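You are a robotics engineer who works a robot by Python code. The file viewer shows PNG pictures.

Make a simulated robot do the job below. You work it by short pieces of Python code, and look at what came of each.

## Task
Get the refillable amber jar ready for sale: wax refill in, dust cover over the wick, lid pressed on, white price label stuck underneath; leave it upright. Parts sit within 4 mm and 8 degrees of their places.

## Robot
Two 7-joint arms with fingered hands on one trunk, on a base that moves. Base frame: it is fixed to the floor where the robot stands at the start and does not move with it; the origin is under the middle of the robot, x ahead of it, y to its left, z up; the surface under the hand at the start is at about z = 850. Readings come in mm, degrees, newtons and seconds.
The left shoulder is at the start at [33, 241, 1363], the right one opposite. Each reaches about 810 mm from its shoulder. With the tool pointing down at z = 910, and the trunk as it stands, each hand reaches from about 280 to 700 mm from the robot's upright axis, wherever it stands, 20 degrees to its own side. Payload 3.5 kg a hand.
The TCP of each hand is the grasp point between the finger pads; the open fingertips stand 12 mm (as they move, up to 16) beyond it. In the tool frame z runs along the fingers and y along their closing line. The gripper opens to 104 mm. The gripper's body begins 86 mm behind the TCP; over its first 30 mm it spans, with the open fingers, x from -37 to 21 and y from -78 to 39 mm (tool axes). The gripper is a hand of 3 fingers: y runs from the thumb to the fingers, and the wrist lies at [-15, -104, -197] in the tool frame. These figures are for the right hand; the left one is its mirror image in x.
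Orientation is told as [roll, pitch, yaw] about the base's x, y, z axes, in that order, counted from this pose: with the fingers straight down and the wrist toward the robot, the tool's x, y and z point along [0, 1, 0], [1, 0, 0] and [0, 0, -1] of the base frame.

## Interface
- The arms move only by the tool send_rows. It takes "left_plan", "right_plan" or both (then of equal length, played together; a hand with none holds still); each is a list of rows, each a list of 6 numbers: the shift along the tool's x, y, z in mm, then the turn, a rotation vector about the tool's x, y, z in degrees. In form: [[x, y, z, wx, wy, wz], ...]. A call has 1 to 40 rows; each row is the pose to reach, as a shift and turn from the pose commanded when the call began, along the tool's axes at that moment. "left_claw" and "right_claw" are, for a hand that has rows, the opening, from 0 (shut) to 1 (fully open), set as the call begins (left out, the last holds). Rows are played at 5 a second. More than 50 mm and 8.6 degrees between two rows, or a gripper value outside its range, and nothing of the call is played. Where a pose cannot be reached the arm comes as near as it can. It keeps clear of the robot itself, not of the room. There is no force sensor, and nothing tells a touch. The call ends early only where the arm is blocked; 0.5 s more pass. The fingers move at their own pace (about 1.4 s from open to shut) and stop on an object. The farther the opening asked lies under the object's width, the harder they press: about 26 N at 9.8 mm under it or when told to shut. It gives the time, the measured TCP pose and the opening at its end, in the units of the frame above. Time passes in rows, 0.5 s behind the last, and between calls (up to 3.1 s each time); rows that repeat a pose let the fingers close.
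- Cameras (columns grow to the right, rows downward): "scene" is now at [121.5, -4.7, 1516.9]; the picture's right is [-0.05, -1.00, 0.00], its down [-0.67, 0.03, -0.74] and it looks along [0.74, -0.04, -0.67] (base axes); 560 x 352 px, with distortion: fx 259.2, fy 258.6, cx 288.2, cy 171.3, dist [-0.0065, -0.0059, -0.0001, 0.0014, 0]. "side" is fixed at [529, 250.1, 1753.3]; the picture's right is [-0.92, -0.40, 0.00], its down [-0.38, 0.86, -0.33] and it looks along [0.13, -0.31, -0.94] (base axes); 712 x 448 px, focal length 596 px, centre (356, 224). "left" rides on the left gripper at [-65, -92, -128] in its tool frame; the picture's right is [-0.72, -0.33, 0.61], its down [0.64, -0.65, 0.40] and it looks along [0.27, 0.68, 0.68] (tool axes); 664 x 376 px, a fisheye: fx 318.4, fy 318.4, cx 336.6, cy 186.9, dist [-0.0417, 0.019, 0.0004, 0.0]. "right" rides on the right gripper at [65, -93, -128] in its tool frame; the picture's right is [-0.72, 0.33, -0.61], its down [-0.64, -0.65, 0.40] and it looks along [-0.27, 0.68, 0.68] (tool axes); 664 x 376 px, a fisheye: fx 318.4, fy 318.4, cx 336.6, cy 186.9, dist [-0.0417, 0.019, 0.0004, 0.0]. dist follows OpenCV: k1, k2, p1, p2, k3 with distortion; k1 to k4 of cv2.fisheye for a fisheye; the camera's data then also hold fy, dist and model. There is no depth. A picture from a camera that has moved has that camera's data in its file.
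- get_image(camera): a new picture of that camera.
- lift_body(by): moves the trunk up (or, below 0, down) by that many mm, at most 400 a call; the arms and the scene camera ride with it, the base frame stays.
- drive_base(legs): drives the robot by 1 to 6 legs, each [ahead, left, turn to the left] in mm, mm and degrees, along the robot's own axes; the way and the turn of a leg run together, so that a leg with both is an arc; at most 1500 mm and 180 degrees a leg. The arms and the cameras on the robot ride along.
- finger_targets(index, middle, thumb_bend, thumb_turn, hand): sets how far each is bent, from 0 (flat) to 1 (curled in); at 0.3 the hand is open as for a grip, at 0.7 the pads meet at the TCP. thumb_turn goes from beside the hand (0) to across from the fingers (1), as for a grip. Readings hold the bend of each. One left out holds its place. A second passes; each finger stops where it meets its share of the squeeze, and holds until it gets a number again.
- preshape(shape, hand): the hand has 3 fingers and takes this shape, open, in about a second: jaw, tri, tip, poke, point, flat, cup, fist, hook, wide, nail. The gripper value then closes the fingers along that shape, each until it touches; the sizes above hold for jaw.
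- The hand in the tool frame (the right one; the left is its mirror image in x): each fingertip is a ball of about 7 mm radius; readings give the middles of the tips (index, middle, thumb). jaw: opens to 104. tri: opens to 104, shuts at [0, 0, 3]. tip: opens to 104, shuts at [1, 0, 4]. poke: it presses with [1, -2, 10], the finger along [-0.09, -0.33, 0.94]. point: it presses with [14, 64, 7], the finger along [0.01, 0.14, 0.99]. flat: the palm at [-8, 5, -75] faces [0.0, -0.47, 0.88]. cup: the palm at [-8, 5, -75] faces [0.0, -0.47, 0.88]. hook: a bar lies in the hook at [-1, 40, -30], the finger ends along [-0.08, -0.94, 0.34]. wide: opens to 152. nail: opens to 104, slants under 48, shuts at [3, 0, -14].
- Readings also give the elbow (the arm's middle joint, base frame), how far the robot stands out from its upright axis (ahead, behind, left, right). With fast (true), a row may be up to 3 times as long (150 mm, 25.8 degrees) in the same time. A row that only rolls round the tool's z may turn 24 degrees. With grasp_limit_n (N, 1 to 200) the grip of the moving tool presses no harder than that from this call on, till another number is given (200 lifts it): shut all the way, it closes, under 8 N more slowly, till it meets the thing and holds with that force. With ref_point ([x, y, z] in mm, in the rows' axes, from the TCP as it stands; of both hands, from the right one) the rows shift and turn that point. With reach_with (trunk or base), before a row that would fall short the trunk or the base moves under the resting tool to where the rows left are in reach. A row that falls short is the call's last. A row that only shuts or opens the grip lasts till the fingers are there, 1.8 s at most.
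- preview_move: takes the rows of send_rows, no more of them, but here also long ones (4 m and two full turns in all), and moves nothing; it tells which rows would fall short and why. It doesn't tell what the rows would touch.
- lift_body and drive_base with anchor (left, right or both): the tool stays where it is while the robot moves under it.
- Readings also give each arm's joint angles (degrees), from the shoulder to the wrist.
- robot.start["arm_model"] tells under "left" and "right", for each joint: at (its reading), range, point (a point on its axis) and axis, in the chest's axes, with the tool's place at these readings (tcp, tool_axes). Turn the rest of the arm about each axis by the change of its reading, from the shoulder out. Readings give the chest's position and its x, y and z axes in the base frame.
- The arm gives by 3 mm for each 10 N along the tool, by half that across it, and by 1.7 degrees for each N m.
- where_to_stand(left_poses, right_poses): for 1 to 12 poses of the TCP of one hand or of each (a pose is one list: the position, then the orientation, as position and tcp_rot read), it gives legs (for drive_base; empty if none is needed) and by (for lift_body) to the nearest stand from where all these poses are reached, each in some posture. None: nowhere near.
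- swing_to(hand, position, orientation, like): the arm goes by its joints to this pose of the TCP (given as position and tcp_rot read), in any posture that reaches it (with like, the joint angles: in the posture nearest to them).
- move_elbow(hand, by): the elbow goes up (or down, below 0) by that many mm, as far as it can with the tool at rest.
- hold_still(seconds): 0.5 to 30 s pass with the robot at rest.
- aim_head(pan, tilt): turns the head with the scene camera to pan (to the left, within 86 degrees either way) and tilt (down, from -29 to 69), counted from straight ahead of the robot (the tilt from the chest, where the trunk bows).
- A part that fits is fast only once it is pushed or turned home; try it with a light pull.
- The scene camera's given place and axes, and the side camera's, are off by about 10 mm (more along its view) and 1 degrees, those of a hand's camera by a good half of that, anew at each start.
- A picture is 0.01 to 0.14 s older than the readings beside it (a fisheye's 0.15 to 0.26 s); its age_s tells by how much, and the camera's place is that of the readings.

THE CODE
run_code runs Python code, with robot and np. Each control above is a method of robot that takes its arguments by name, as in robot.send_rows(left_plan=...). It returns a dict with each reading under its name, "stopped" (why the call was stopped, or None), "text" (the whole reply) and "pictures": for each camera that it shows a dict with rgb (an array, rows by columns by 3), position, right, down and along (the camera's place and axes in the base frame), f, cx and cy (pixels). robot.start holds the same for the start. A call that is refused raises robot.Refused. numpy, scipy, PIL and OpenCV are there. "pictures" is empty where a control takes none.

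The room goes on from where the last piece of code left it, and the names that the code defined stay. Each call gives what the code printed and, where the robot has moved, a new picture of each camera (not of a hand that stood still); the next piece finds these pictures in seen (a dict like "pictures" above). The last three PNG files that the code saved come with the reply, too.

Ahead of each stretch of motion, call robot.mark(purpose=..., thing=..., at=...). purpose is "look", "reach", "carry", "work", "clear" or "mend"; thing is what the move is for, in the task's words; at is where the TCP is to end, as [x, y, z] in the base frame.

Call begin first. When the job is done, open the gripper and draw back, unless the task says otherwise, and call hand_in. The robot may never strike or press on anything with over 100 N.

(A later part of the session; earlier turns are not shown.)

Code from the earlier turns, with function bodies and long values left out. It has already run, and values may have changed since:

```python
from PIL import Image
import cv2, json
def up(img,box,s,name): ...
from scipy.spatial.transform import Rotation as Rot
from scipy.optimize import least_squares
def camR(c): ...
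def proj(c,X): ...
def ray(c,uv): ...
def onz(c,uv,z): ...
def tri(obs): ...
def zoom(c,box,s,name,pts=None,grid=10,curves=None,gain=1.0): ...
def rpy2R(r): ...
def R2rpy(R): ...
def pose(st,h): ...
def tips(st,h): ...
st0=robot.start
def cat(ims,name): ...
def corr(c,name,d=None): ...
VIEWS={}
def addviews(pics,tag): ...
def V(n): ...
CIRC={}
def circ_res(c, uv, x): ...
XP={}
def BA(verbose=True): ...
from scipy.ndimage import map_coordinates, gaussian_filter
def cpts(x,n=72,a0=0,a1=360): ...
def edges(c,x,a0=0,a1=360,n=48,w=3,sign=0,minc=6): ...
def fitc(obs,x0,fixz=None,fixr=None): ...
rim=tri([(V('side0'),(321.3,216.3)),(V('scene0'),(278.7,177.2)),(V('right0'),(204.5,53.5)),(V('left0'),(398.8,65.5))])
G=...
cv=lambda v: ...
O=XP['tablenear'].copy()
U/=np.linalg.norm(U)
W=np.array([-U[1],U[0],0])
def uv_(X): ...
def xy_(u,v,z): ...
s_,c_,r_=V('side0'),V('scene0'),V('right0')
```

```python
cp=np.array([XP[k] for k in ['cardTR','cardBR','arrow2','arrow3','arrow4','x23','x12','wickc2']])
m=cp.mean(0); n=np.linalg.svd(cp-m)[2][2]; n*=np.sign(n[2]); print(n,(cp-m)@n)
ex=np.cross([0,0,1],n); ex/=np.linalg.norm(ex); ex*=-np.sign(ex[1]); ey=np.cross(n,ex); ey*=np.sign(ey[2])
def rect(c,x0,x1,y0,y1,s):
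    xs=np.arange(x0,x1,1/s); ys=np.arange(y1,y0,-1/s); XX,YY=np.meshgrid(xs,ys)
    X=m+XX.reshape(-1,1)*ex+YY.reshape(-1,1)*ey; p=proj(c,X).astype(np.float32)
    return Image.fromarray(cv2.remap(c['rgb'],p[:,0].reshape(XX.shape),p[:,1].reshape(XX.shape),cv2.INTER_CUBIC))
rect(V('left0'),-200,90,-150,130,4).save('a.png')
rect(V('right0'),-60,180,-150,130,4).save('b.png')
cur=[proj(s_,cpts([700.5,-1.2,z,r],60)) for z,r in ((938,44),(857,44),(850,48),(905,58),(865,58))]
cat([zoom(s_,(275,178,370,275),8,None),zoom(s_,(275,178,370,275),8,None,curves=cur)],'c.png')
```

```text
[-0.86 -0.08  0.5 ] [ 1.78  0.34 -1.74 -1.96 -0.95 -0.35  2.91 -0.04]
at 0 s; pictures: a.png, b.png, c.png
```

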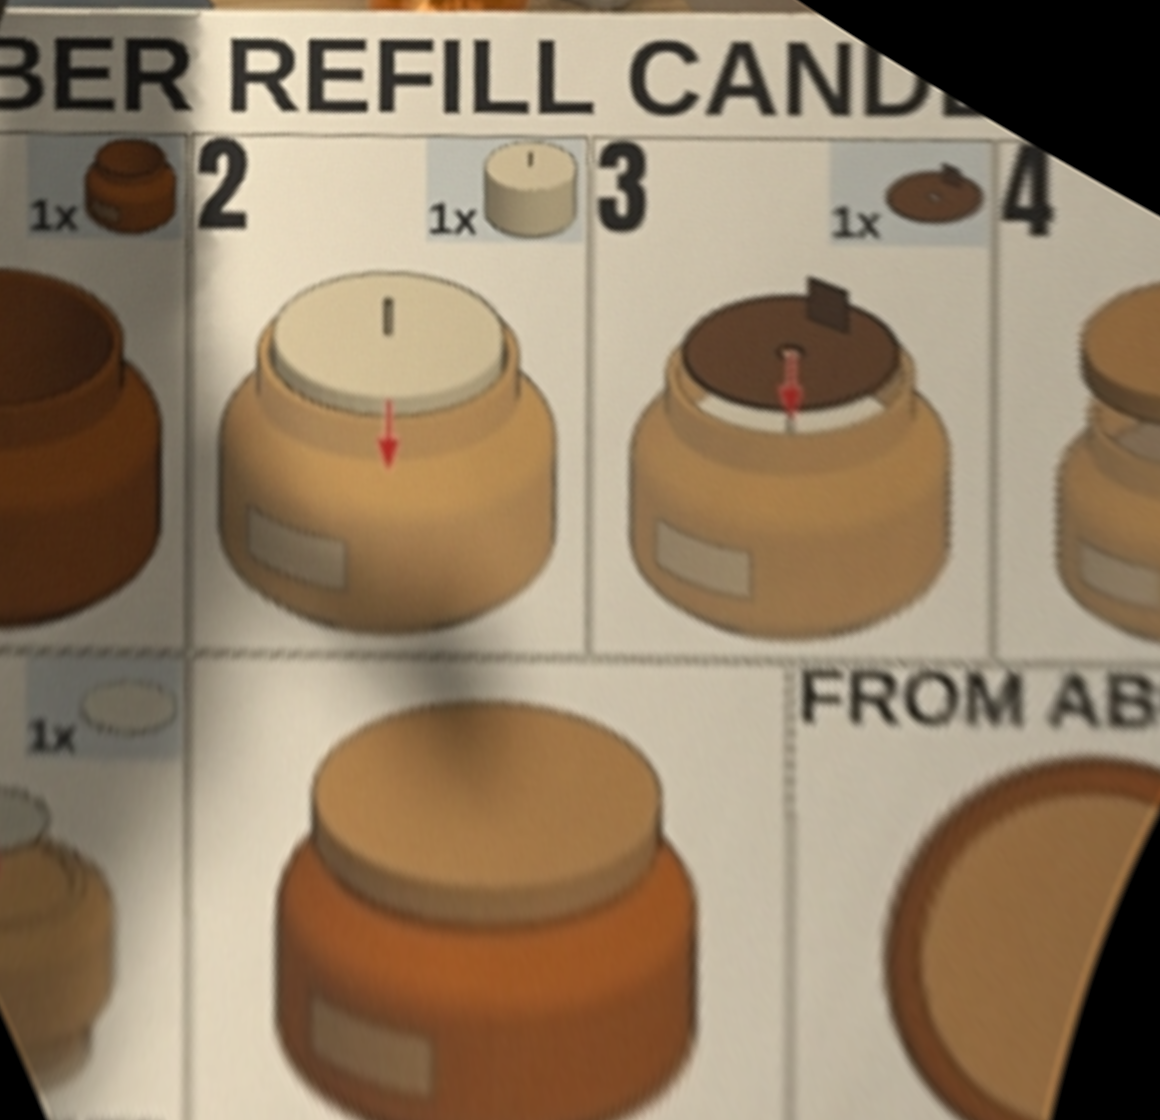

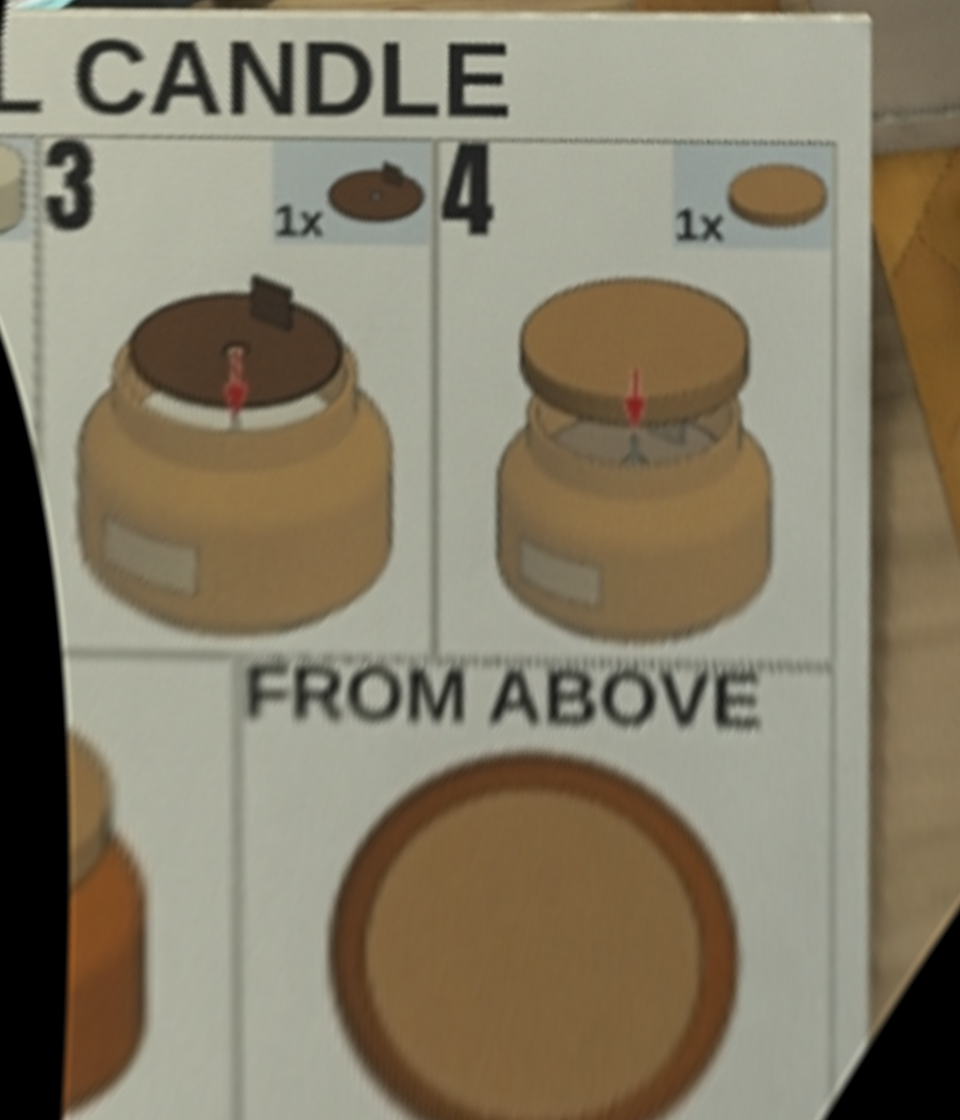

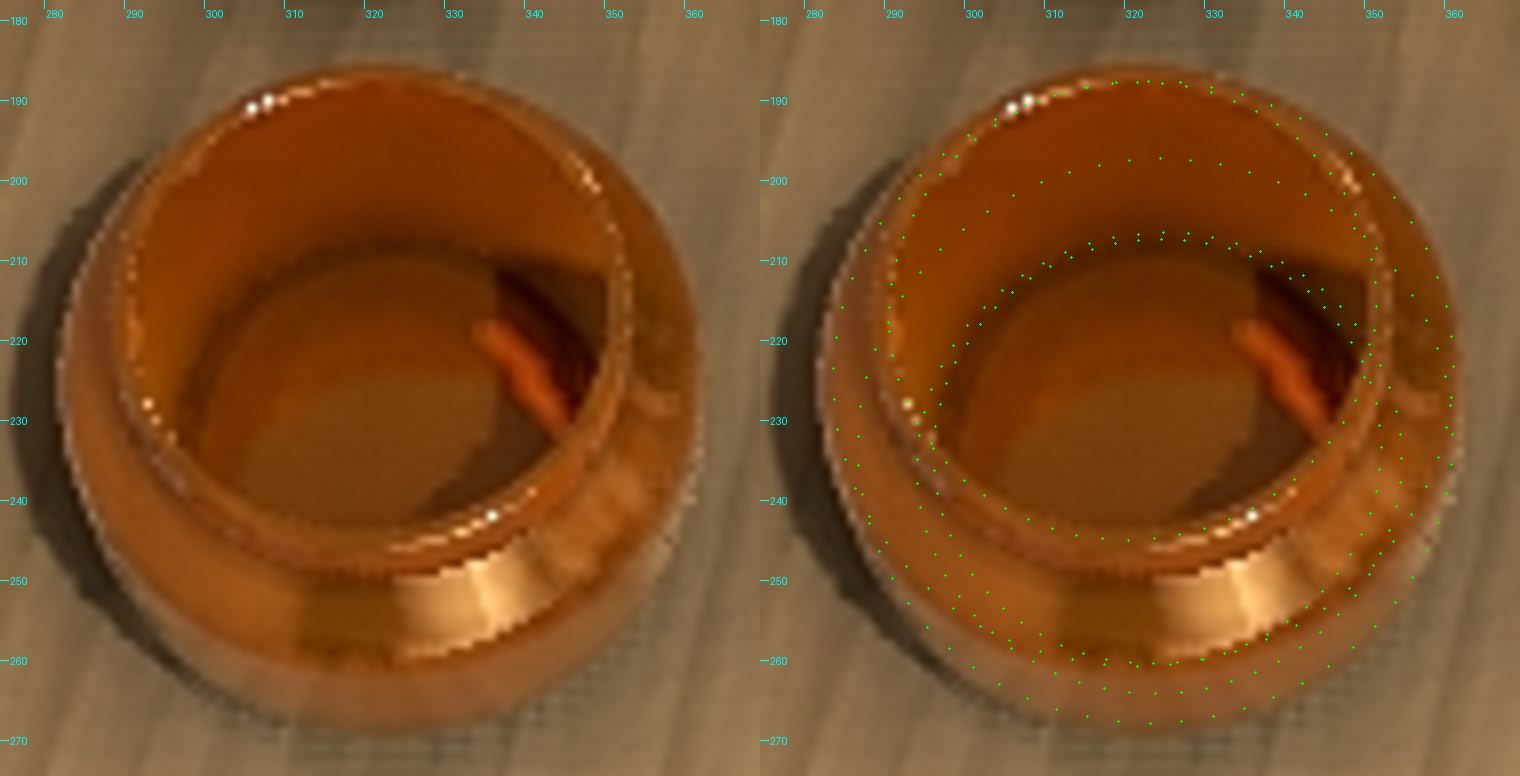

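```python
AM=st0['arm_model']
def fk(h,q):
    m_=AM[h]; R=np.eye(3); t=np.zeros(3); pts=[]; axs=[]
    for i in range(7):
        p=np.array(m_['point'][i]); a=np.array(m_['axis'][i]); a=a/np.linalg.norm(a)
        pts.append(R@p+t); axs.append(R@a)
        Ri=Rot.from_rotvec(a*np.radians(q[i]-m_['at'][i])).as_matrix()
        t=t+R@(p-Ri@p); R=R@Ri
    return R@np.array(m_['tcp'])+t, R@np.array(m_['tool_axes']).T, np.array(pts), np.array(axs)
def chest(st): return np.array(st['chest position'],float), np.array(st['chest axes'],float).T
cp0,cR0=chest(st0)
for h in('left','right'):
    p,R,pts_,_=fk(h,st0[h+'_joint angles']); print(cp0+cR0@p,st0[h+'_position'],R2rpy(cR0@R),cp0+cR0@pts_[3],st0[h+'_elbow'])
def ik(h,ch,p,R,q0,w=0.02,n=60):
    cp_,cR=ch; pt=cR.T@(np.array(p,float)-cp_); Rt=cR.T@R; rg=np.array(AM[h]['range']); q=np.clip(np.array(q0,float),rg[:,0],rg[:,1]); qr=q.copy()
    for it in range(n):
        pp,RR,P_,A=fk(h,q); e=np.concatenate([pt-pp,Rot.from_matrix(Rt@RR.T).as_rotvec()*250])
        if np.linalg.norm(e)<.05: break
        J=np.concatenate([np.cross(A,pp-P_).T,A.T*250])
        fr=np.ones(7,bool)
        for k in range(3):
            Jf=J*fr; dq=Jf.T@np.linalg.solve(Jf@Jf.T+np.eye(6)*(100+np.linalg.norm(e)*5),e)
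            bad=((q<=rg[:,0]+1e-6)&(dq<0))|((q>=rg[:,1]-1e-6)&(dq>0))
            if not bad.any(): break
            fr&=~bad
        dq=np.degrees(dq); dq*=min(1,20/max(1e-9,abs(dq).max())); q=np.clip(q+dq,rg[:,0],rg[:,1])
    pp,RR,P_,A=fk(h,q); err=np.linalg.norm(pt-pp)+np.linalg.norm(Rot.from_matrix(Rt@RR.T).as_rotvec())*250
    return q,err,cp_+P_@cR.T
TH=np.degrees(np.arctan2(U[1],U[0]))
def Rz(a): return Rot.from_euler('z',a,degrees=True).as_matrix()
def stand(u,v,hd,dz,fw=0):
    b=xy_(u,v,0); Rb=Rz(hd+TH); return b+Rb@np.array([9.5+fw,0,1363.8+dz]), Rb@cR0
def down(psi,pitch=0): return rpy2R([0,-pitch,psi+TH])   # pitch>0: fingers lean forward
def palmup(psi,dip=0): return down(psi,90-dip)@Rz(180)
print('jar label',tri([(c_,(282,202)),(r_,(175.3,94.8))]))
print('tab',uv_(onz(s_,[(387.3,318.3),(399.8,318.3)],860)))
print('seen floor',uv_(onz(s_,[(712,0),(712,300),(640,184),(500,0)],0)))
targets={'wax':(xy_(518,68,900),down(55)),'waxin':(xy_(476,204,1010),down(55)),'cover':(xy_(339,308,865),down(104)),'coverin':(xy_(500,204,935),down(0)),
 'lid':(xy_(368,72,862),down(70)),'press':(xy_(476,204,945),down(70)),'label':(xy_(383,390,923),palmup(70)),'lay':(xy_(370,150,880),down(80,50)),'jar':(xy_(476,204,890),down(75,30)@Rz(-90)),'jar2':(xy_(476,204,890),down(75,0))}
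seeds=[[27,15,-8,127,13,-112,17],[40,20,0,70,0,-30,0],[40,20,0,70,90,-30,-90],[40,20,0,70,-90,-30,90],[40,20,0,70,90,30,90],[40,20,0,70,-90,30,-90]]
def best(h,ch,p,R):
    o=[ik(h,ch,p,R,s) for s in seeds]; rg=np.array(AM[h]['range'])
    return min(o,key=lambda t:round(t[1],0)*10-min(25,np.minimum(t[0]-rg[:,0],rg[:,1]-t[0]).min()))
for sd in [(190,-250,85,-200),(200,-230,95,-200),(190,-250,85,-100),(190,-230,100,-120)]:
    ch=stand(*sd); print(sd,'shoulder',uv_(ch[0]+ch[1]@[20,-240.5,0]))
    for k,(p,R) in targets.items():
        q,e,J=best('right',ch,p,R); print('  ',k,q.round(0),round(e,1),'elbow',uv_(J[3])[0].round(0),'wrist',uv_(J[5])[0].round(0))
```

```text
[ 387.62  136.06 1108.81] [387.1, 134.5, 1107.8] [ 0.05 -0.06  0.07] [ 135.09  219.59 1078.49] [132.0, 217.0, 1080.6]
[ 445.35 -225.91 1134.14] [444.8, -226.7, 1134.4] [ 0.06  0.04 -0.01] [ 184.49 -312.61 1110.74] [183.1, -314.9, 1109.3]
jar label (array([647.85,  -9.38, 881.4 ]), [[-0.0, -0.3], [-0.4, 0.6]])
tab [[349.92 311.79 860.  ]
 [331.77 307.42 860.  ]]
seen floor [[ -528.94 -1229.02     0.  ]
 [ -576.99  -127.1      0.  ]
 [ -339.15  -453.39     0.  ]
 [  204.12 -1054.91    -0.  ]]
(190, -250, 85, -200) shoulder [[ 432.15 -241.59 1163.08]]
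   wax [  10.   -4.    7.  144.  -20. -115.    8.] 7.4 elbow [ 420. -172.  868.] wrist [ 471.  -20. 1097.]
   waxin [  45.  -22.    9.  117.  -45. -113.   -3.] 0.0 elbow [343. -21. 975.] wrist [ 428.  110. 1207.]
   cover [ 41.   4. -23.  85.  16. -83.   6.] 0.0 elbow [461. -31. 947.] wrist [ 379.  210. 1062.]
   coverin [  42.  -21.    7.   95.  113.  114. -129.] 0.0 elbow [346. -30. 964.] wrist [ 396.  189. 1132.]
   lid [  -4.  -14.  -21.  141.  -34. -102.   12.] 0.0 elbow [ 349. -239.  872.] wrist [ 346.  -31. 1059.]
   press [  55.   47.  -48.  119. -142.   99. -115.] 0.0 elbow [ 653.  -71. 1045.] wrist [ 454.  101. 1142.]
   label [ 71.  16. -84.  77.  18. -76. -95.] 0.0 elbow [ 514.   31. 1060.] wrist [ 301.  210. 1027.]
   lay [-20.   1. -23. 128. -61. -31.  50.] 0.0 elbow [ 421. -332.  874.] wrist [347. -67. 927.]
   jar [ 23.  39. -12. 113.  63. -75. -62.] 0.0 elbow [ 628. -149.  951.] wrist [ 555.   94. 1068.]
   jar2 [  45.   47.  -47.  117. -148.   90. -120.] 0.0 elbow [ 652.  -95. 1015.] wrist [ 464.   99. 1087.]
(200, -230, 95, -200) shoulder [[ 437.01 -179.66 1163.08]]
   wax [   4.   57.   -7.  144.   31. -114.   78.] 75.5 elbow [ 683. -124.  995.] wrist [ 480.   41. 1095.]
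   waxin [-26. 138.  24. 131.  76. -65. 116.] 0.0 elbow [ 618.  -32. 1356.] wrist [ 428.  110. 1207.]
   cover [ 33.  19. -22. 103.  20. -88.  18.] 0.0 elbow [509.   0. 930.] wrist [ 379.  210. 1062.]
   coverin [  98.   51. -104.  112. -105.  114.  -26.] 0.0 elbow [ 634.   50. 1179.] wrist [ 396.  189. 1132.]
   lid [  -2.    2.  -28.  144.  -33. -114.   33.] 38.0 elbow [ 437. -178.  860.] wrist [ 325.   -6. 1051.]
   press [  43.   62.  -38.  134. -139.  102. -106.] 0.0 elbow [ 683.  -37. 1057.] wrist [ 454.  101. 1142.]
   label [ 66.  31. -80.  95.  14. -87. -90.] 0.0 elbow [ 547.   78. 1047.] wrist [ 301.  210. 1027.]
   lay [-31.   6. -22. 135. -76. -38.  66.] 0.0 elbow [ 468. -318.  895.] wrist [347. -67. 927.]
   jar [-33. 120.  -2. 127. -18.  -8.  69.] 0.0 elbow [ 687.  -47. 1270.] wrist [ 555.   94. 1068.]
   jar2 [  31.   62.  -36.  132. -147.   91. -110.] 0.0 elbow [ 686.  -62. 1037.] wrist [ 464.   99. 1087.]
(190, -250, 85, -100) shoulder [[ 432.15 -241.59 1263.08]]
   wax [  4.  51. -30. 135.   8. -94.  77.] 0.0 elbow [ 659. -230. 1063.] wrist [ 470.  -26. 1097.]
   waxin [  28.  -12.    2.  116.  -30. -105.   13.] 0.0 elbow [ 384.  -83. 1009.] wrist [ 428.  110. 1207.]
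   cover [ 35.   4. -24.  74.  14. -66.   4.] 0.0 elbow [ 456.  -56. 1025.] wrist [ 379.  210. 1062.]
   coverin [  32.   -9.   -5.   90.  133.  114. -109.] 0.0 elbow [ 400.  -66. 1018.] wrist [ 396.  189. 1132.]
   lid [ -7.   8. -29. 128. -23. -89.  40.] 0.0 elbow [ 459. -268.  963.] wrist [ 346.  -31. 1059.]
   press [ 19.   0.  -2. 114.  -9. -95.  13.] 0.0 elbow [ 443. -129.  982.] wrist [ 454.  101. 1142.]
   label [ 63.  11. -88.  62.   9. -64. -89.] 0.0 elbow [ 485.   18. 1116.] wrist [ 301.  210. 1027.]
   lay [-21.   1. -20. 108. -99. -24.  93.] 0.1 elbow [ 418. -334.  975.] wrist [347. -67. 927.]
   jar [ 16.  41. -21. 103.  62. -57. -70.] 0.0 elbow [ 628. -174. 1042.] wrist [ 555.   94. 1068.]
   jar2 [ 14.  13. -10. 109.   2. -84.  22.] 0.0 elbow [ 503. -157.  981.] wrist [ 464.   99. 1087.]
(190, -230, 100, -120) shoulder [[ 421.73 -159.2  1243.08]]
   wax [-26.  15.  17. 144.  -2. -93.  41.] 38.1 elbow [ 526. -254.  975.] wrist [ 479.    1. 1081.]
   waxin [-38. 123.  22. 136.  56. -73. 124.] 0.0 elbow [ 643.   13. 1359.] wrist [ 428.  110. 1207.]
   cover [ 19.  15. -10. 101.  13. -78.   9.] 0.0 elbow [476. -36. 972.] wrist [ 379.  210. 1062.]
   coverin [  26.  -21.   24.  114.  112.  104. -131.] 0.0 elbow [303. -36. 993.] wrist [ 396.  189. 1132.]
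   lid [-23.  14. -21. 144. -26. -93.  48.] 0.0 elbow [ 499. -246.  963.] wrist [ 346.  -31. 1059.]
   press [  17.   69.  -30.  134. -150.   88. -100.] 0.1 elbow [ 685.  -57. 1134.] wrist [ 454.  101. 1142.]
   label [ 55.  36. -79.  92.   6. -80. -85.] 0.0 elbow [ 538.   75. 1090.] wrist [ 301.  210. 1027.]
   lay [ -36.   -1.  -11.  121. -104.  -30.   99.] 0.0 elbow [ 441. -324.  989.] wrist [347. -67. 927.]
   jar [-21.  84. -11. 121.  56. -19. -31.] 0.0 elbow [ 714.  -96. 1196.] wrist [ 555.   94. 1068.]
   jar2 [  5.  64. -26. 128.  21. -78.  74.] 0.0 elbow [ 678.  -80. 1103.] wrist [ 464.   99. 1087.]
at 0 s; pictures: none, as the robot has not moved
```

```python
from scipy.spatial.transform import Slerp
from scipy.ndimage import gaussian_filter1d
ST=[st0]; CMD={h:pose(st0,h) for h in('left','right')}
def upd(r,resync=False):
    ST[0]=r
    if resync:
        for h in('left','right'): CMD[h]=pose(r,h)
    return r
def path(h,wps,v=35,w=6.5,blend=25,n=None,start=None):
    P_=[start or CMD[h]]+[(np.array(p,float),R) for p,R in wps]
    ps=[P_[0][0]]; Rs=[P_[0][1]]
    for (p0,Ra),(p1,Rb) in zip(P_[:-1],P_[1:]):
        rv=Rot.from_matrix(Rb@Ra.T).as_rotvec(); k=int(max(np.linalg.norm(p1-p0),np.degrees(np.linalg.norm(rv))*v/w,1)*2)+1
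        for s in np.arange(1,k+1)/k: ps.append(p0+(p1-p0)*s); Rs.append(Rot.from_rotvec(rv*s).as_matrix()@Ra)
    ps=np.array(ps); qs=Rot.from_matrix(np.array(Rs)).as_quat()
    for i in range(1,len(qs)):
        if qs[i]@qs[i-1]<0: qs[i]*=-1
    if blend and len(wps)>1:
        def sm(a):
            m_=len(a)-1; e=np.concatenate([2*a[0]-a[:0:-1],a,2*a[-1]-a[-2::-1]]); return gaussian_filter1d(e,blend,axis=0,mode='nearest')[m_:2*m_+1]
        ps=sm(ps); qs=sm(qs)
    rr=Rot.from_quat(qs)
    d=np.maximum(np.linalg.norm(np.diff(ps,axis=0),axis=1)/v,np.degrees((rr[1:]*rr[:-1].inv()).magnitude())/w); s=np.concatenate([[0],np.cumsum(d+1e-9)])
    if n is None: n=max(2,int(np.ceil(s[-1]+2)))
    vel=np.minimum(1,np.minimum(np.arange(1,n+1),np.arange(n,0,-1))/3.); t=np.cumsum(vel)/vel.sum()*s[-1]
    out=[]
    for ti in t:
        p=np.array([np.interp(ti,s,ps[:,k]) for k in range(3)]); q=np.array([np.interp(ti,s,qs[:,k]) for k in range(4)])
        out.append((p,Rot.from_quat(q).as_matrix()))
    out[-1]=P_[-1]
    return out
def rows(h,pp):
    p0,Ra=CMD[h]
    return [[float(x) for x in np.concatenate([Ra.T@(p-p0),Rot.from_matrix(Ra.T@R).as_rotvec(degrees=True)]).round(3)] for p,R in pp]
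def show(r,h='right'):
    p,R=pose(r,h)
    print('t',r['time_s'],'stopped',r['stopped'],'|',h,p,'uv',uv_(p)[0],'rot',r[h+'_tcp_rot'],'w',r[h+'_grip_width'],'err',p-CMD[h][0],Rot.from_matrix(R@CMD[h][1].T).as_rotvec(degrees=True))
    print('   q',r[h+'_joint angles'],'elbow',uv_(np.array(r[h+'_elbow']))[0].round(0),'tips',r[h+'_fingertips'],'bend',r[h+'_bend'],'chest',r['chest position'])
def play(h,pp,claw=None,**kw):
    a={h+'_plan':rows(h,pp)}
    if claw is not None: a[h+'_claw']=claw
    r=robot.send_rows(**a,**kw); CMD[h]=pp[-1]; upd(r); show(r,h)
    if r['stopped']: print(r['text'][:900])
    return r
def prev(h,pp):
    r=robot.preview_move(**{h+'_plan':rows(h,pp)}); print(len(pp),r['text'][:700]); return r
def mark(purpose,thing,at): robot.mark(purpose=purpose,thing=thing,at=[float(round(x,1)) for x in at])
ppL=path('left',[([390,150,1150],rpy2R([0,-4,0])),([395,225,1175],rpy2R([0,-15,0]))],blend=15)
prev('left',ppL)
def leg(a,b):
    # a,b: (u,v,heading) in table frame
    th=np.radians(b[2]-a[2]); d=Rz(-a[2])[:2,:2]@(np.array(b[:2])-np.array(a[:2]))
    if abs(th)>1e-6: d=Rz(-np.degrees(th)/2)[:2,:2]@d*(th/2)/np.sin(th/2)
    return [float(round(d[0],1)),float(round(d[1],1)),float(round(b[2]-a[2],1))]
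def rob(st): x,y,hd=st['robot x, y, heading']; return (*uv_(np.array([x,y,0]))[0][:2],hd-TH)
WP=[rob(st0),(-320,10,-10.5),(0,-320,75)]
print([leg(a,b) for a,b in zip(WP[:-1],WP[1:])])
cur=[proj(s_,cpts([*xy_(u,v,0)[:2],0,245],60)) for u,v in [(-320,10),(-226,-226),(0,-320),(180,-260)]]
zoom(s_,(340,0,712,448),2.4,'a.png',grid=20,curves=cur)
```

```text
6 left hand would fall short: row 2, 3, 4, 5, 6 (row 2: the arm would meet the robot's body; short by 22.0 mm and 2.0 degrees; the last pose is in reach with the trunk moved by 100.0 mm; with reach_with the robot looks for a place from which the rows are in reach)
left fingertips at the last pose, as now bent (base frame): [[452.0, 220.0, 1188.0], [453.0, 237.0, 1187.0], [338.0, 226.0, 1159.0]]
[[-50.6, -336.1, -0.0], [103.9, -494.5, 85.5]]
at 0 s; pictures: scene, side, a.png
```

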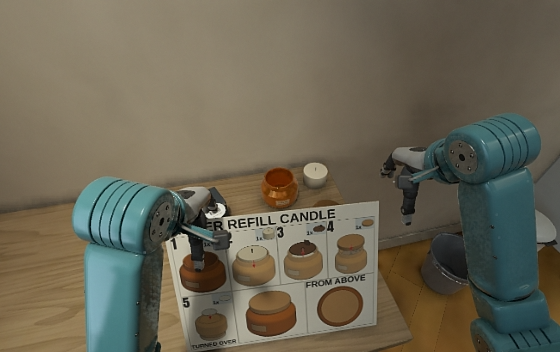

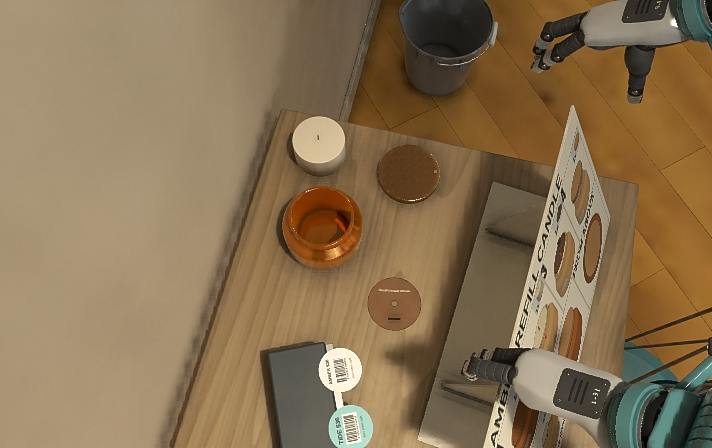

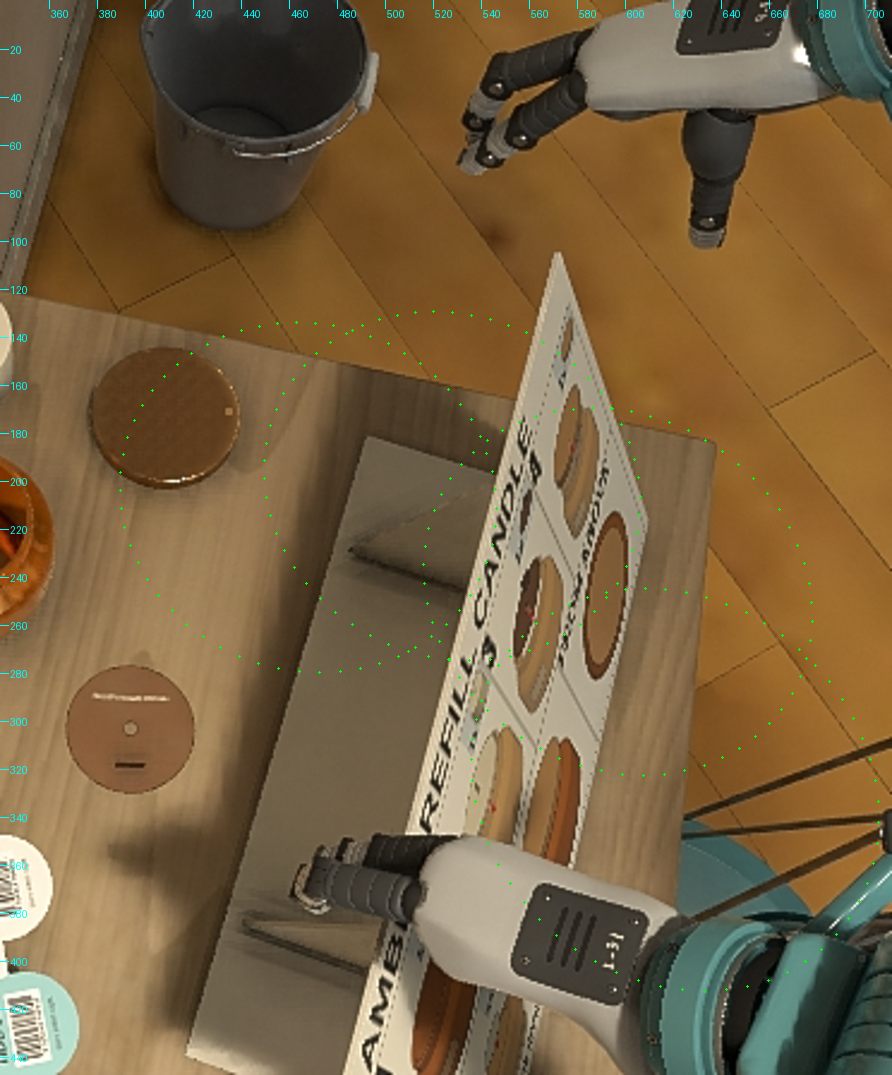

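```python
opts=[[([398,150,1135],rpy2R([0,-8,0])),([420,230,1165],rpy2R([0,-22,0]))],
[([400,175,1135],rpy2R([0,-8,5])),([415,250,1165],rpy2R([0,-22,10]))],
[([405,140,1135],rpy2R([0,-10,0])),([430,200,1165],rpy2R([0,-25,5]))]]
for o in opts: prev('left',path('left',o,blend=15))
```

```text
6 left hand would fall short: row 4, 5, 6 (row 4: joint 4 at its end (1 is at the shoulder); short by 20.0 mm and 3.0 degrees; the last pose is in reach with the trunk moved by 50.0 mm; with reach_with the robot looks for a place from which the rows are in reach)
left fingertips at the last pose, as now bent (base frame): [[475.0, 225.0, 1185.0], [476.0, 242.0, 1184.0], [366.0, 231.0, 1142.0]]
6 left hand would fall short: row 4, 5, 6 (row 4: joint 4 at its end (1 is at the shoulder); short by 20.0 mm and 4.0 degrees; the last pose is in reach with the trunk moved by 50.0 mm; with reach_with the robot looks for a place from which the rows are in reach)
left fingertips at the last pose, as now bent (base frame): [[470.0, 254.0, 1185.0], [468.0, 271.0, 1184.0], [362.0, 241.0, 1142.0]]
6 left hand would fall short: row 6 (row 6: joint 4 at its end (1 is at the shoulder); short by 10.0 mm and 2.0 degrees; the last pose is in reach with the trunk moved by 50.0 mm; with reach_with the robot looks for a place from which the rows are in reach)
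left fingertips at the last pose, as now bent (base frame): [[484.0, 199.0, 1188.0], [484.0, 216.0, 1187.0], [377.0, 196.0, 1139.0]]
at 0 s; pictures: scene, side
```

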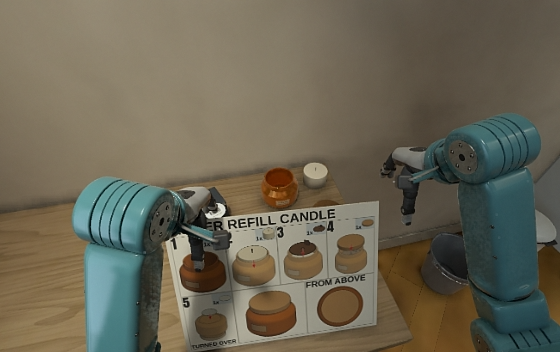

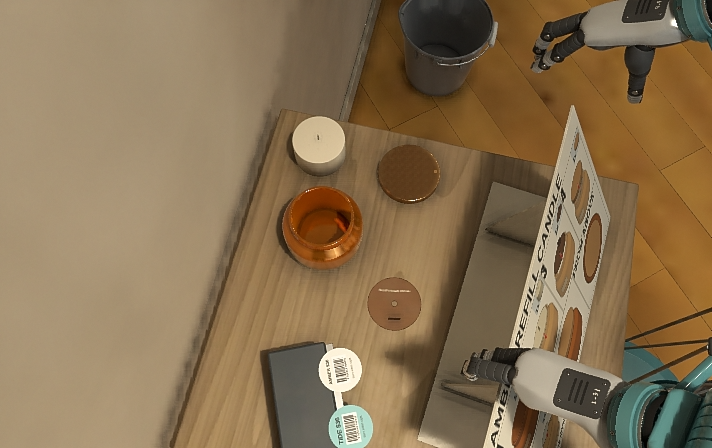

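```python
ppL=path('left',[([405,145,1135],rpy2R([0,-7,2])),([445,235,1158],rpy2R([0,-14,10]))],blend=15)
r=prev('left',ppL)
print({k:v for k,v in r.items() if k not in('pictures','text')})
if 'fall short' not in r['text']:
    mark('clear','instruction card',ppL[-1][0])
    r=play('left',ppL)
```

```text
6 every row is in reach
left fingertips at the last pose, as now bent (base frame): [[502.0, 240.0, 1170.0], [500.0, 257.0, 1169.0], [389.0, 226.0, 1143.0]]
{'stopped': None, 'every row is in reach': '', 'left fingertips at the last pose, as now bent (base frame)': [[502.0, 240.0, 1170.0], [500.0, 257.0, 1169.0], [389.0, 226.0, 1143.0]]}
t 1.8 stopped None | left [ 440.2  237.4 1158.6] uv [ 262.48  485.3  1158.6 ] rot [-0.1, -14.0, 10.1] w 103.7 err [-4.8  2.4  0.6] [-0.1  -0.02  0.08]
   q [21.7, 16.7, -12.1, 138.0, 0.3, -106.5, 25.5] elbow [  -3.  619. 1098.] tips [[-6.7, 58.0, 3.2], [10.9, 58.9, 3.5], [-0.1, -59.2, 1.2]] bend [0.3, 0.3, 0.3, 0.97] chest [13.5, 0.5, 1363.8]
at 2 s; pictures: scene, left, side
```

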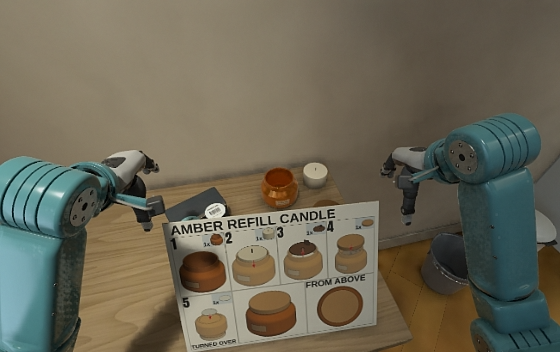

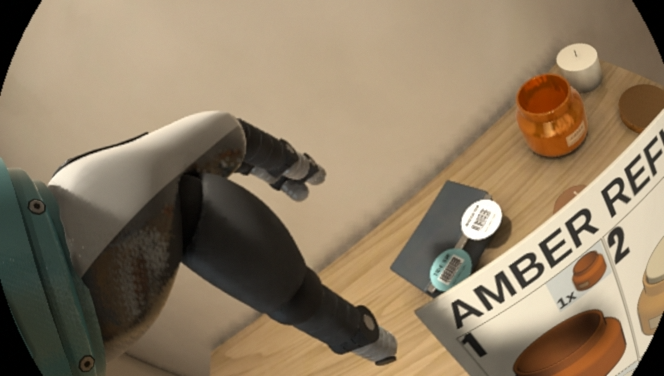

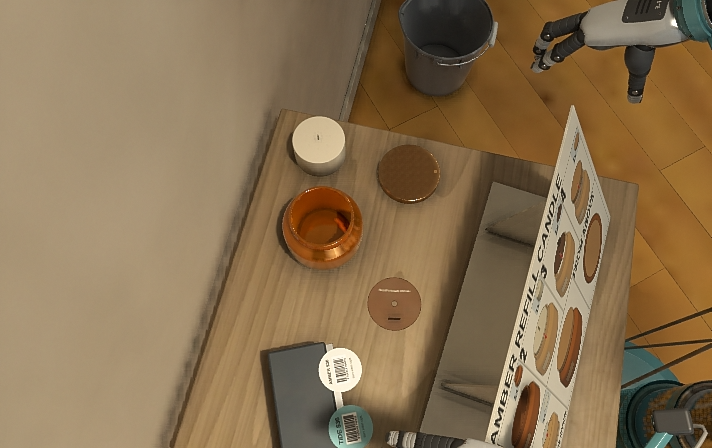

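```python
print(seen.keys())
addviews(seen,'1')
zoom(seen['side'],(600,280,712,448),6,'a.png',gain=1.3)
zoom(V('left1'),(380,30,664,330),4,'b.png',curves=[proj(V('left1'),cpts(G[k])) for k in G])
zoom(V('scene1'),(150,150,400,352),5,'c.png',curves=[proj(V('scene1'),cpts(G[k],30)) for k in G])
```

```text
dict_keys(['scene', 'right', 'left', 'side'])
at 2 s; pictures: a.png, b.png, c.png
```

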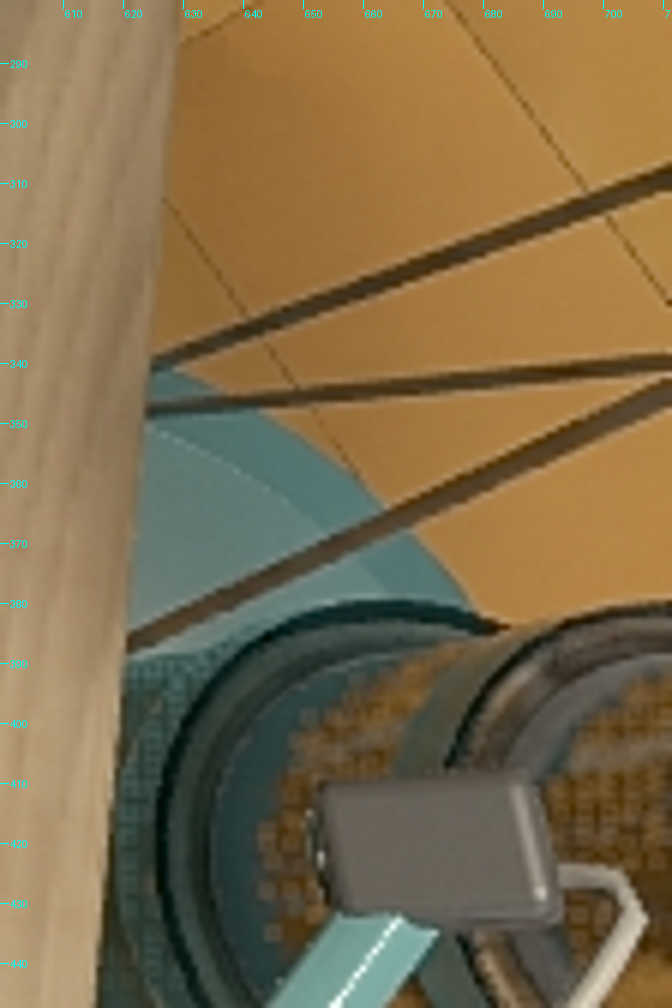

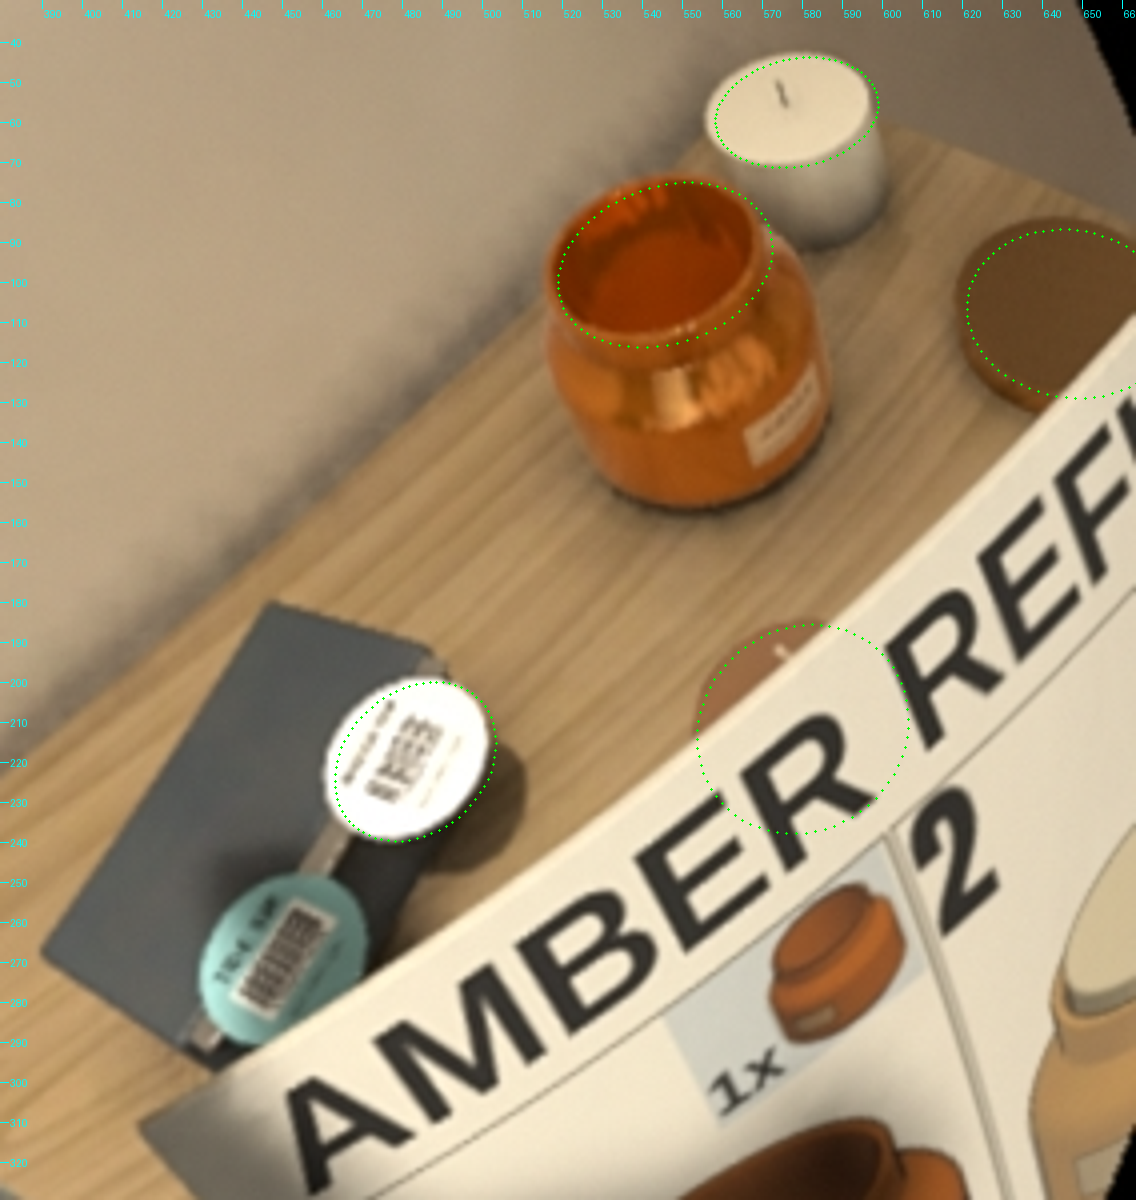

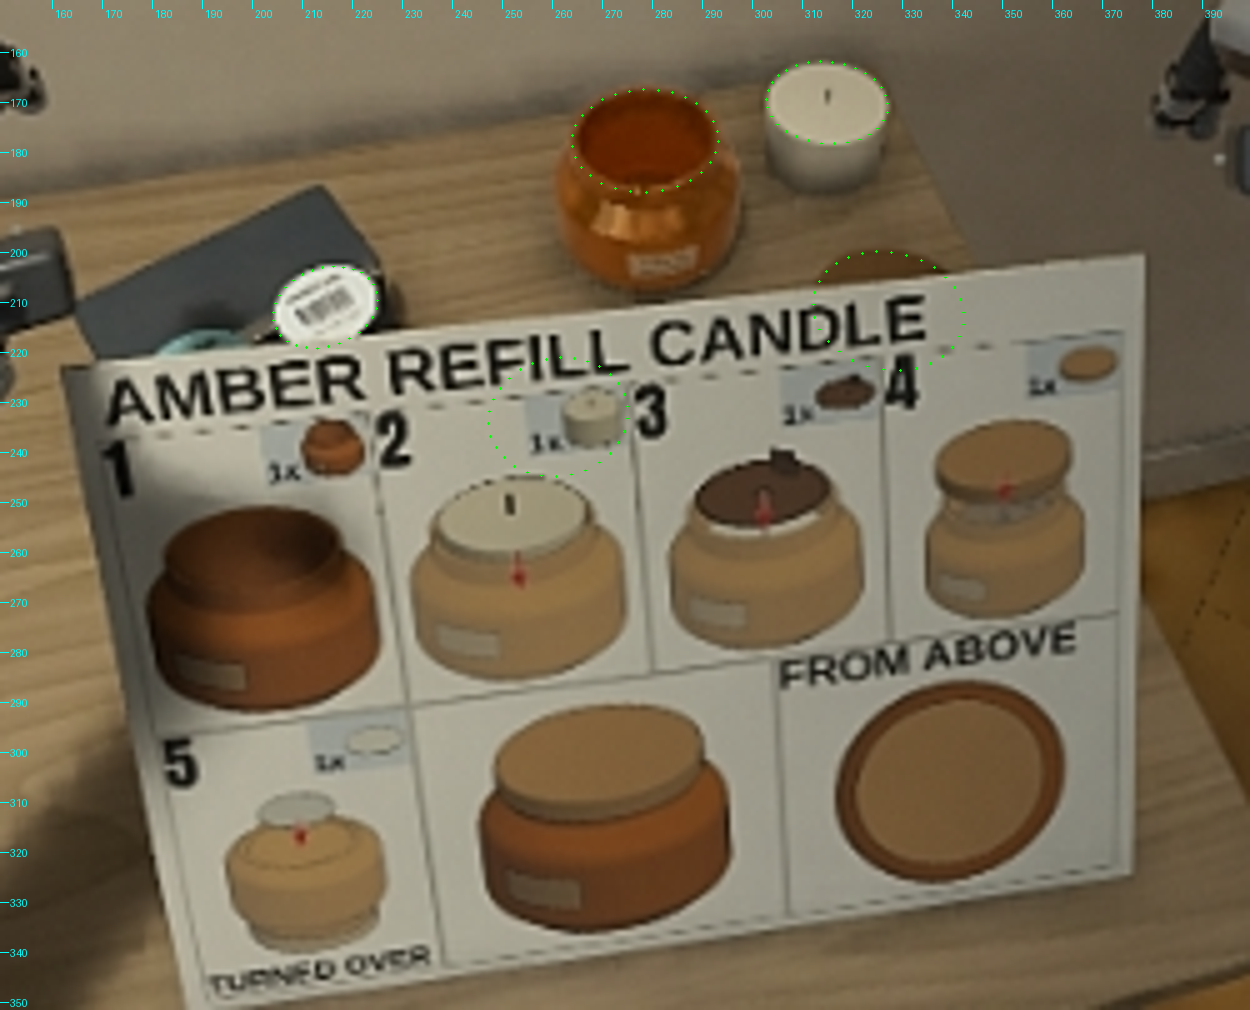

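```python
WP=[rob(ST[0]),(-320,10,-10.5),(0,-320,75)]
legs=[leg(a,b) for a,b in zip(WP[:-1],WP[1:])]
mark('reach','wax refill',xy_(334,56,1134))
r=upd(robot.drive_base(legs=legs),True); print(r['text'][:1500]); print(rob(r))
r=upd(robot.aim_head(pan=-33,tilt=53),True); show(r)
```

```text
time_s: 7.7
left_position: [100.4, -138.6, 1157.8]
left_tcp_rot: [-0.2, -14.0, 97.7]
left_grip_width: 103.7
left_shape: jaw
left_bend: [0.3, 0.3, 0.3, 0.97]
left_fingertips: [[-6.7, 58.0, 3.2], [10.9, 58.9, 3.5], [-0.1, -59.2, 1.2]]
left_joint angles: [21.5, 16.6, -12.3, 138.0, 0.1, -106.4, 25.5]
left_elbow: [3.6, -417.5, 1100.2]
right_position: [562.5, -153.7, 1134.8]
right_tcp_rot: [0.1, 0.1, 87.7]
right_grip_width: 103.4
right_shape: jaw
right_bend: [0.3, 0.3, 0.3, 0.97]
right_fingertips: [[6.0, 58.0, 3.1], [-11.3, 59.4, 4.4], [0.1, -58.3, 2.3]]
right_joint angles: [27.5, 14.8, -8.5, 127.4, 13.7, -112.8, 17.0]
right_elbow: [639.0, -417.7, 1109.3]
trunk travel left (down, up): [-458.0, 296.0]
robot x, y, heading: [316.9, -590.8, 87.7]
stands out: [521.0, 240.0, 382.0, 373.0]
chest position: [317.8, -575.9, 1365.6]
chest axes: [[0.0405, 0.9985, -0.0359], [-0.9992, 0.0405, 0.0003], [0.0017, 0.0359, 0.9994]]
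head pan, tilt: [-2.9, 42.0]
cut short: leg 2
(np.float64(-7.730497048344821), np.float64(-307.23154871797664), np.float64(77.34086973544338))
t 9.1 stopped None | right [ 562.3 -153.6 1134.8] uv [ 312.29   78.71 1134.8 ] rot [0.1, 0.1, 87.7] w 103.4 err [0. 0. 0.] [0. 0. 0.]
   q [27.5, 14.8, -8.5, 127.4, 13.7, -112.8, 17.0] elbow [ 340. -195. 1109.] tips [[6.0, 58.0, 3.1], [-11.3, 59.4, 4.4], [0.1, -58.3, 2.3]] bend [0.3, 0.3, 0.3, 0.97] chest [317.5, -575.8, 1365.6]
at 9 s; pictures: scene, right, left, side
```

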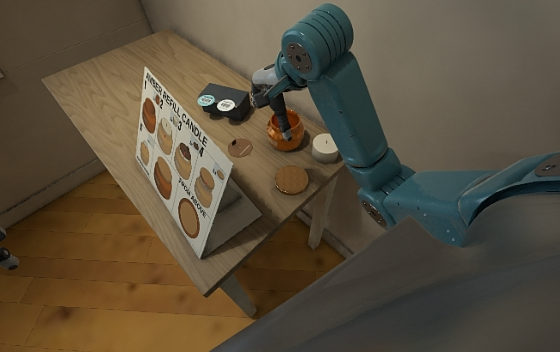

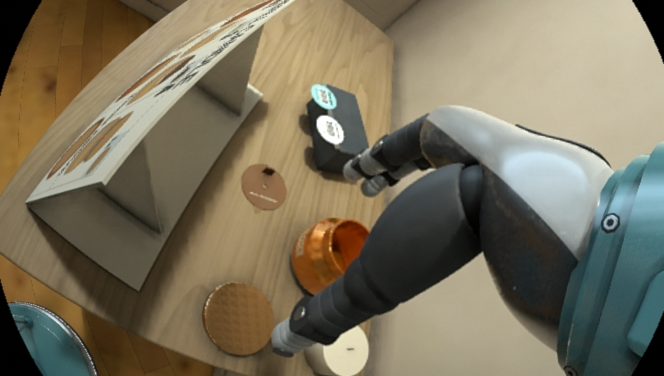

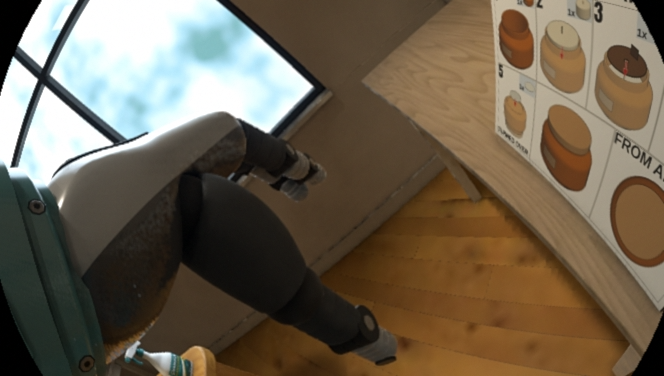

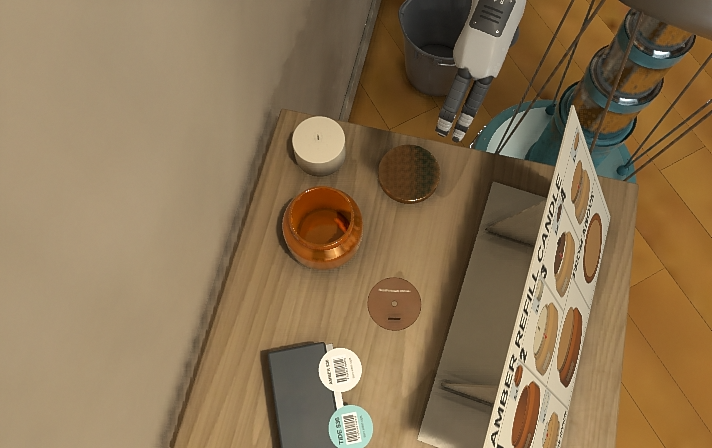

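```python
addviews(seen,'2')
d=np.abs(seen['side']['rgb'].astype(float)-VIEWS['side1'][1]['rgb']).mean(2)
cat([zoom(seen['side'],(380,0,712,230),3,None,grid=20,gain=1.3),Image.fromarray(np.clip(d*3,0,255).astype(np.uint8)).convert('RGB')],'a.png')
zoom(V('scene2'),(130,60,400,352),4,'b.png',grid=20,gain=1.3,curves=[proj(V('scene2'),cpts(G[k],30)) for k in G])
zoom(V('right2'),(170,70,410,376),4,'c.png',grid=20,gain=1.2,curves=[proj(V('right2'),cpts(G[k],50)) for k in G])
print(uv_(onz(V('scene2'),[(253,318),(258,311),(313,249),(308,245)],0)))
```

```text
[[ 45.04  14.05   0.  ]
 [ 83.98  19.7    0.  ]
 [525.48  32.39   0.  ]
 [522.85  69.26   0.  ]]
at 9 s; pictures: a.png, b.png, c.png
```

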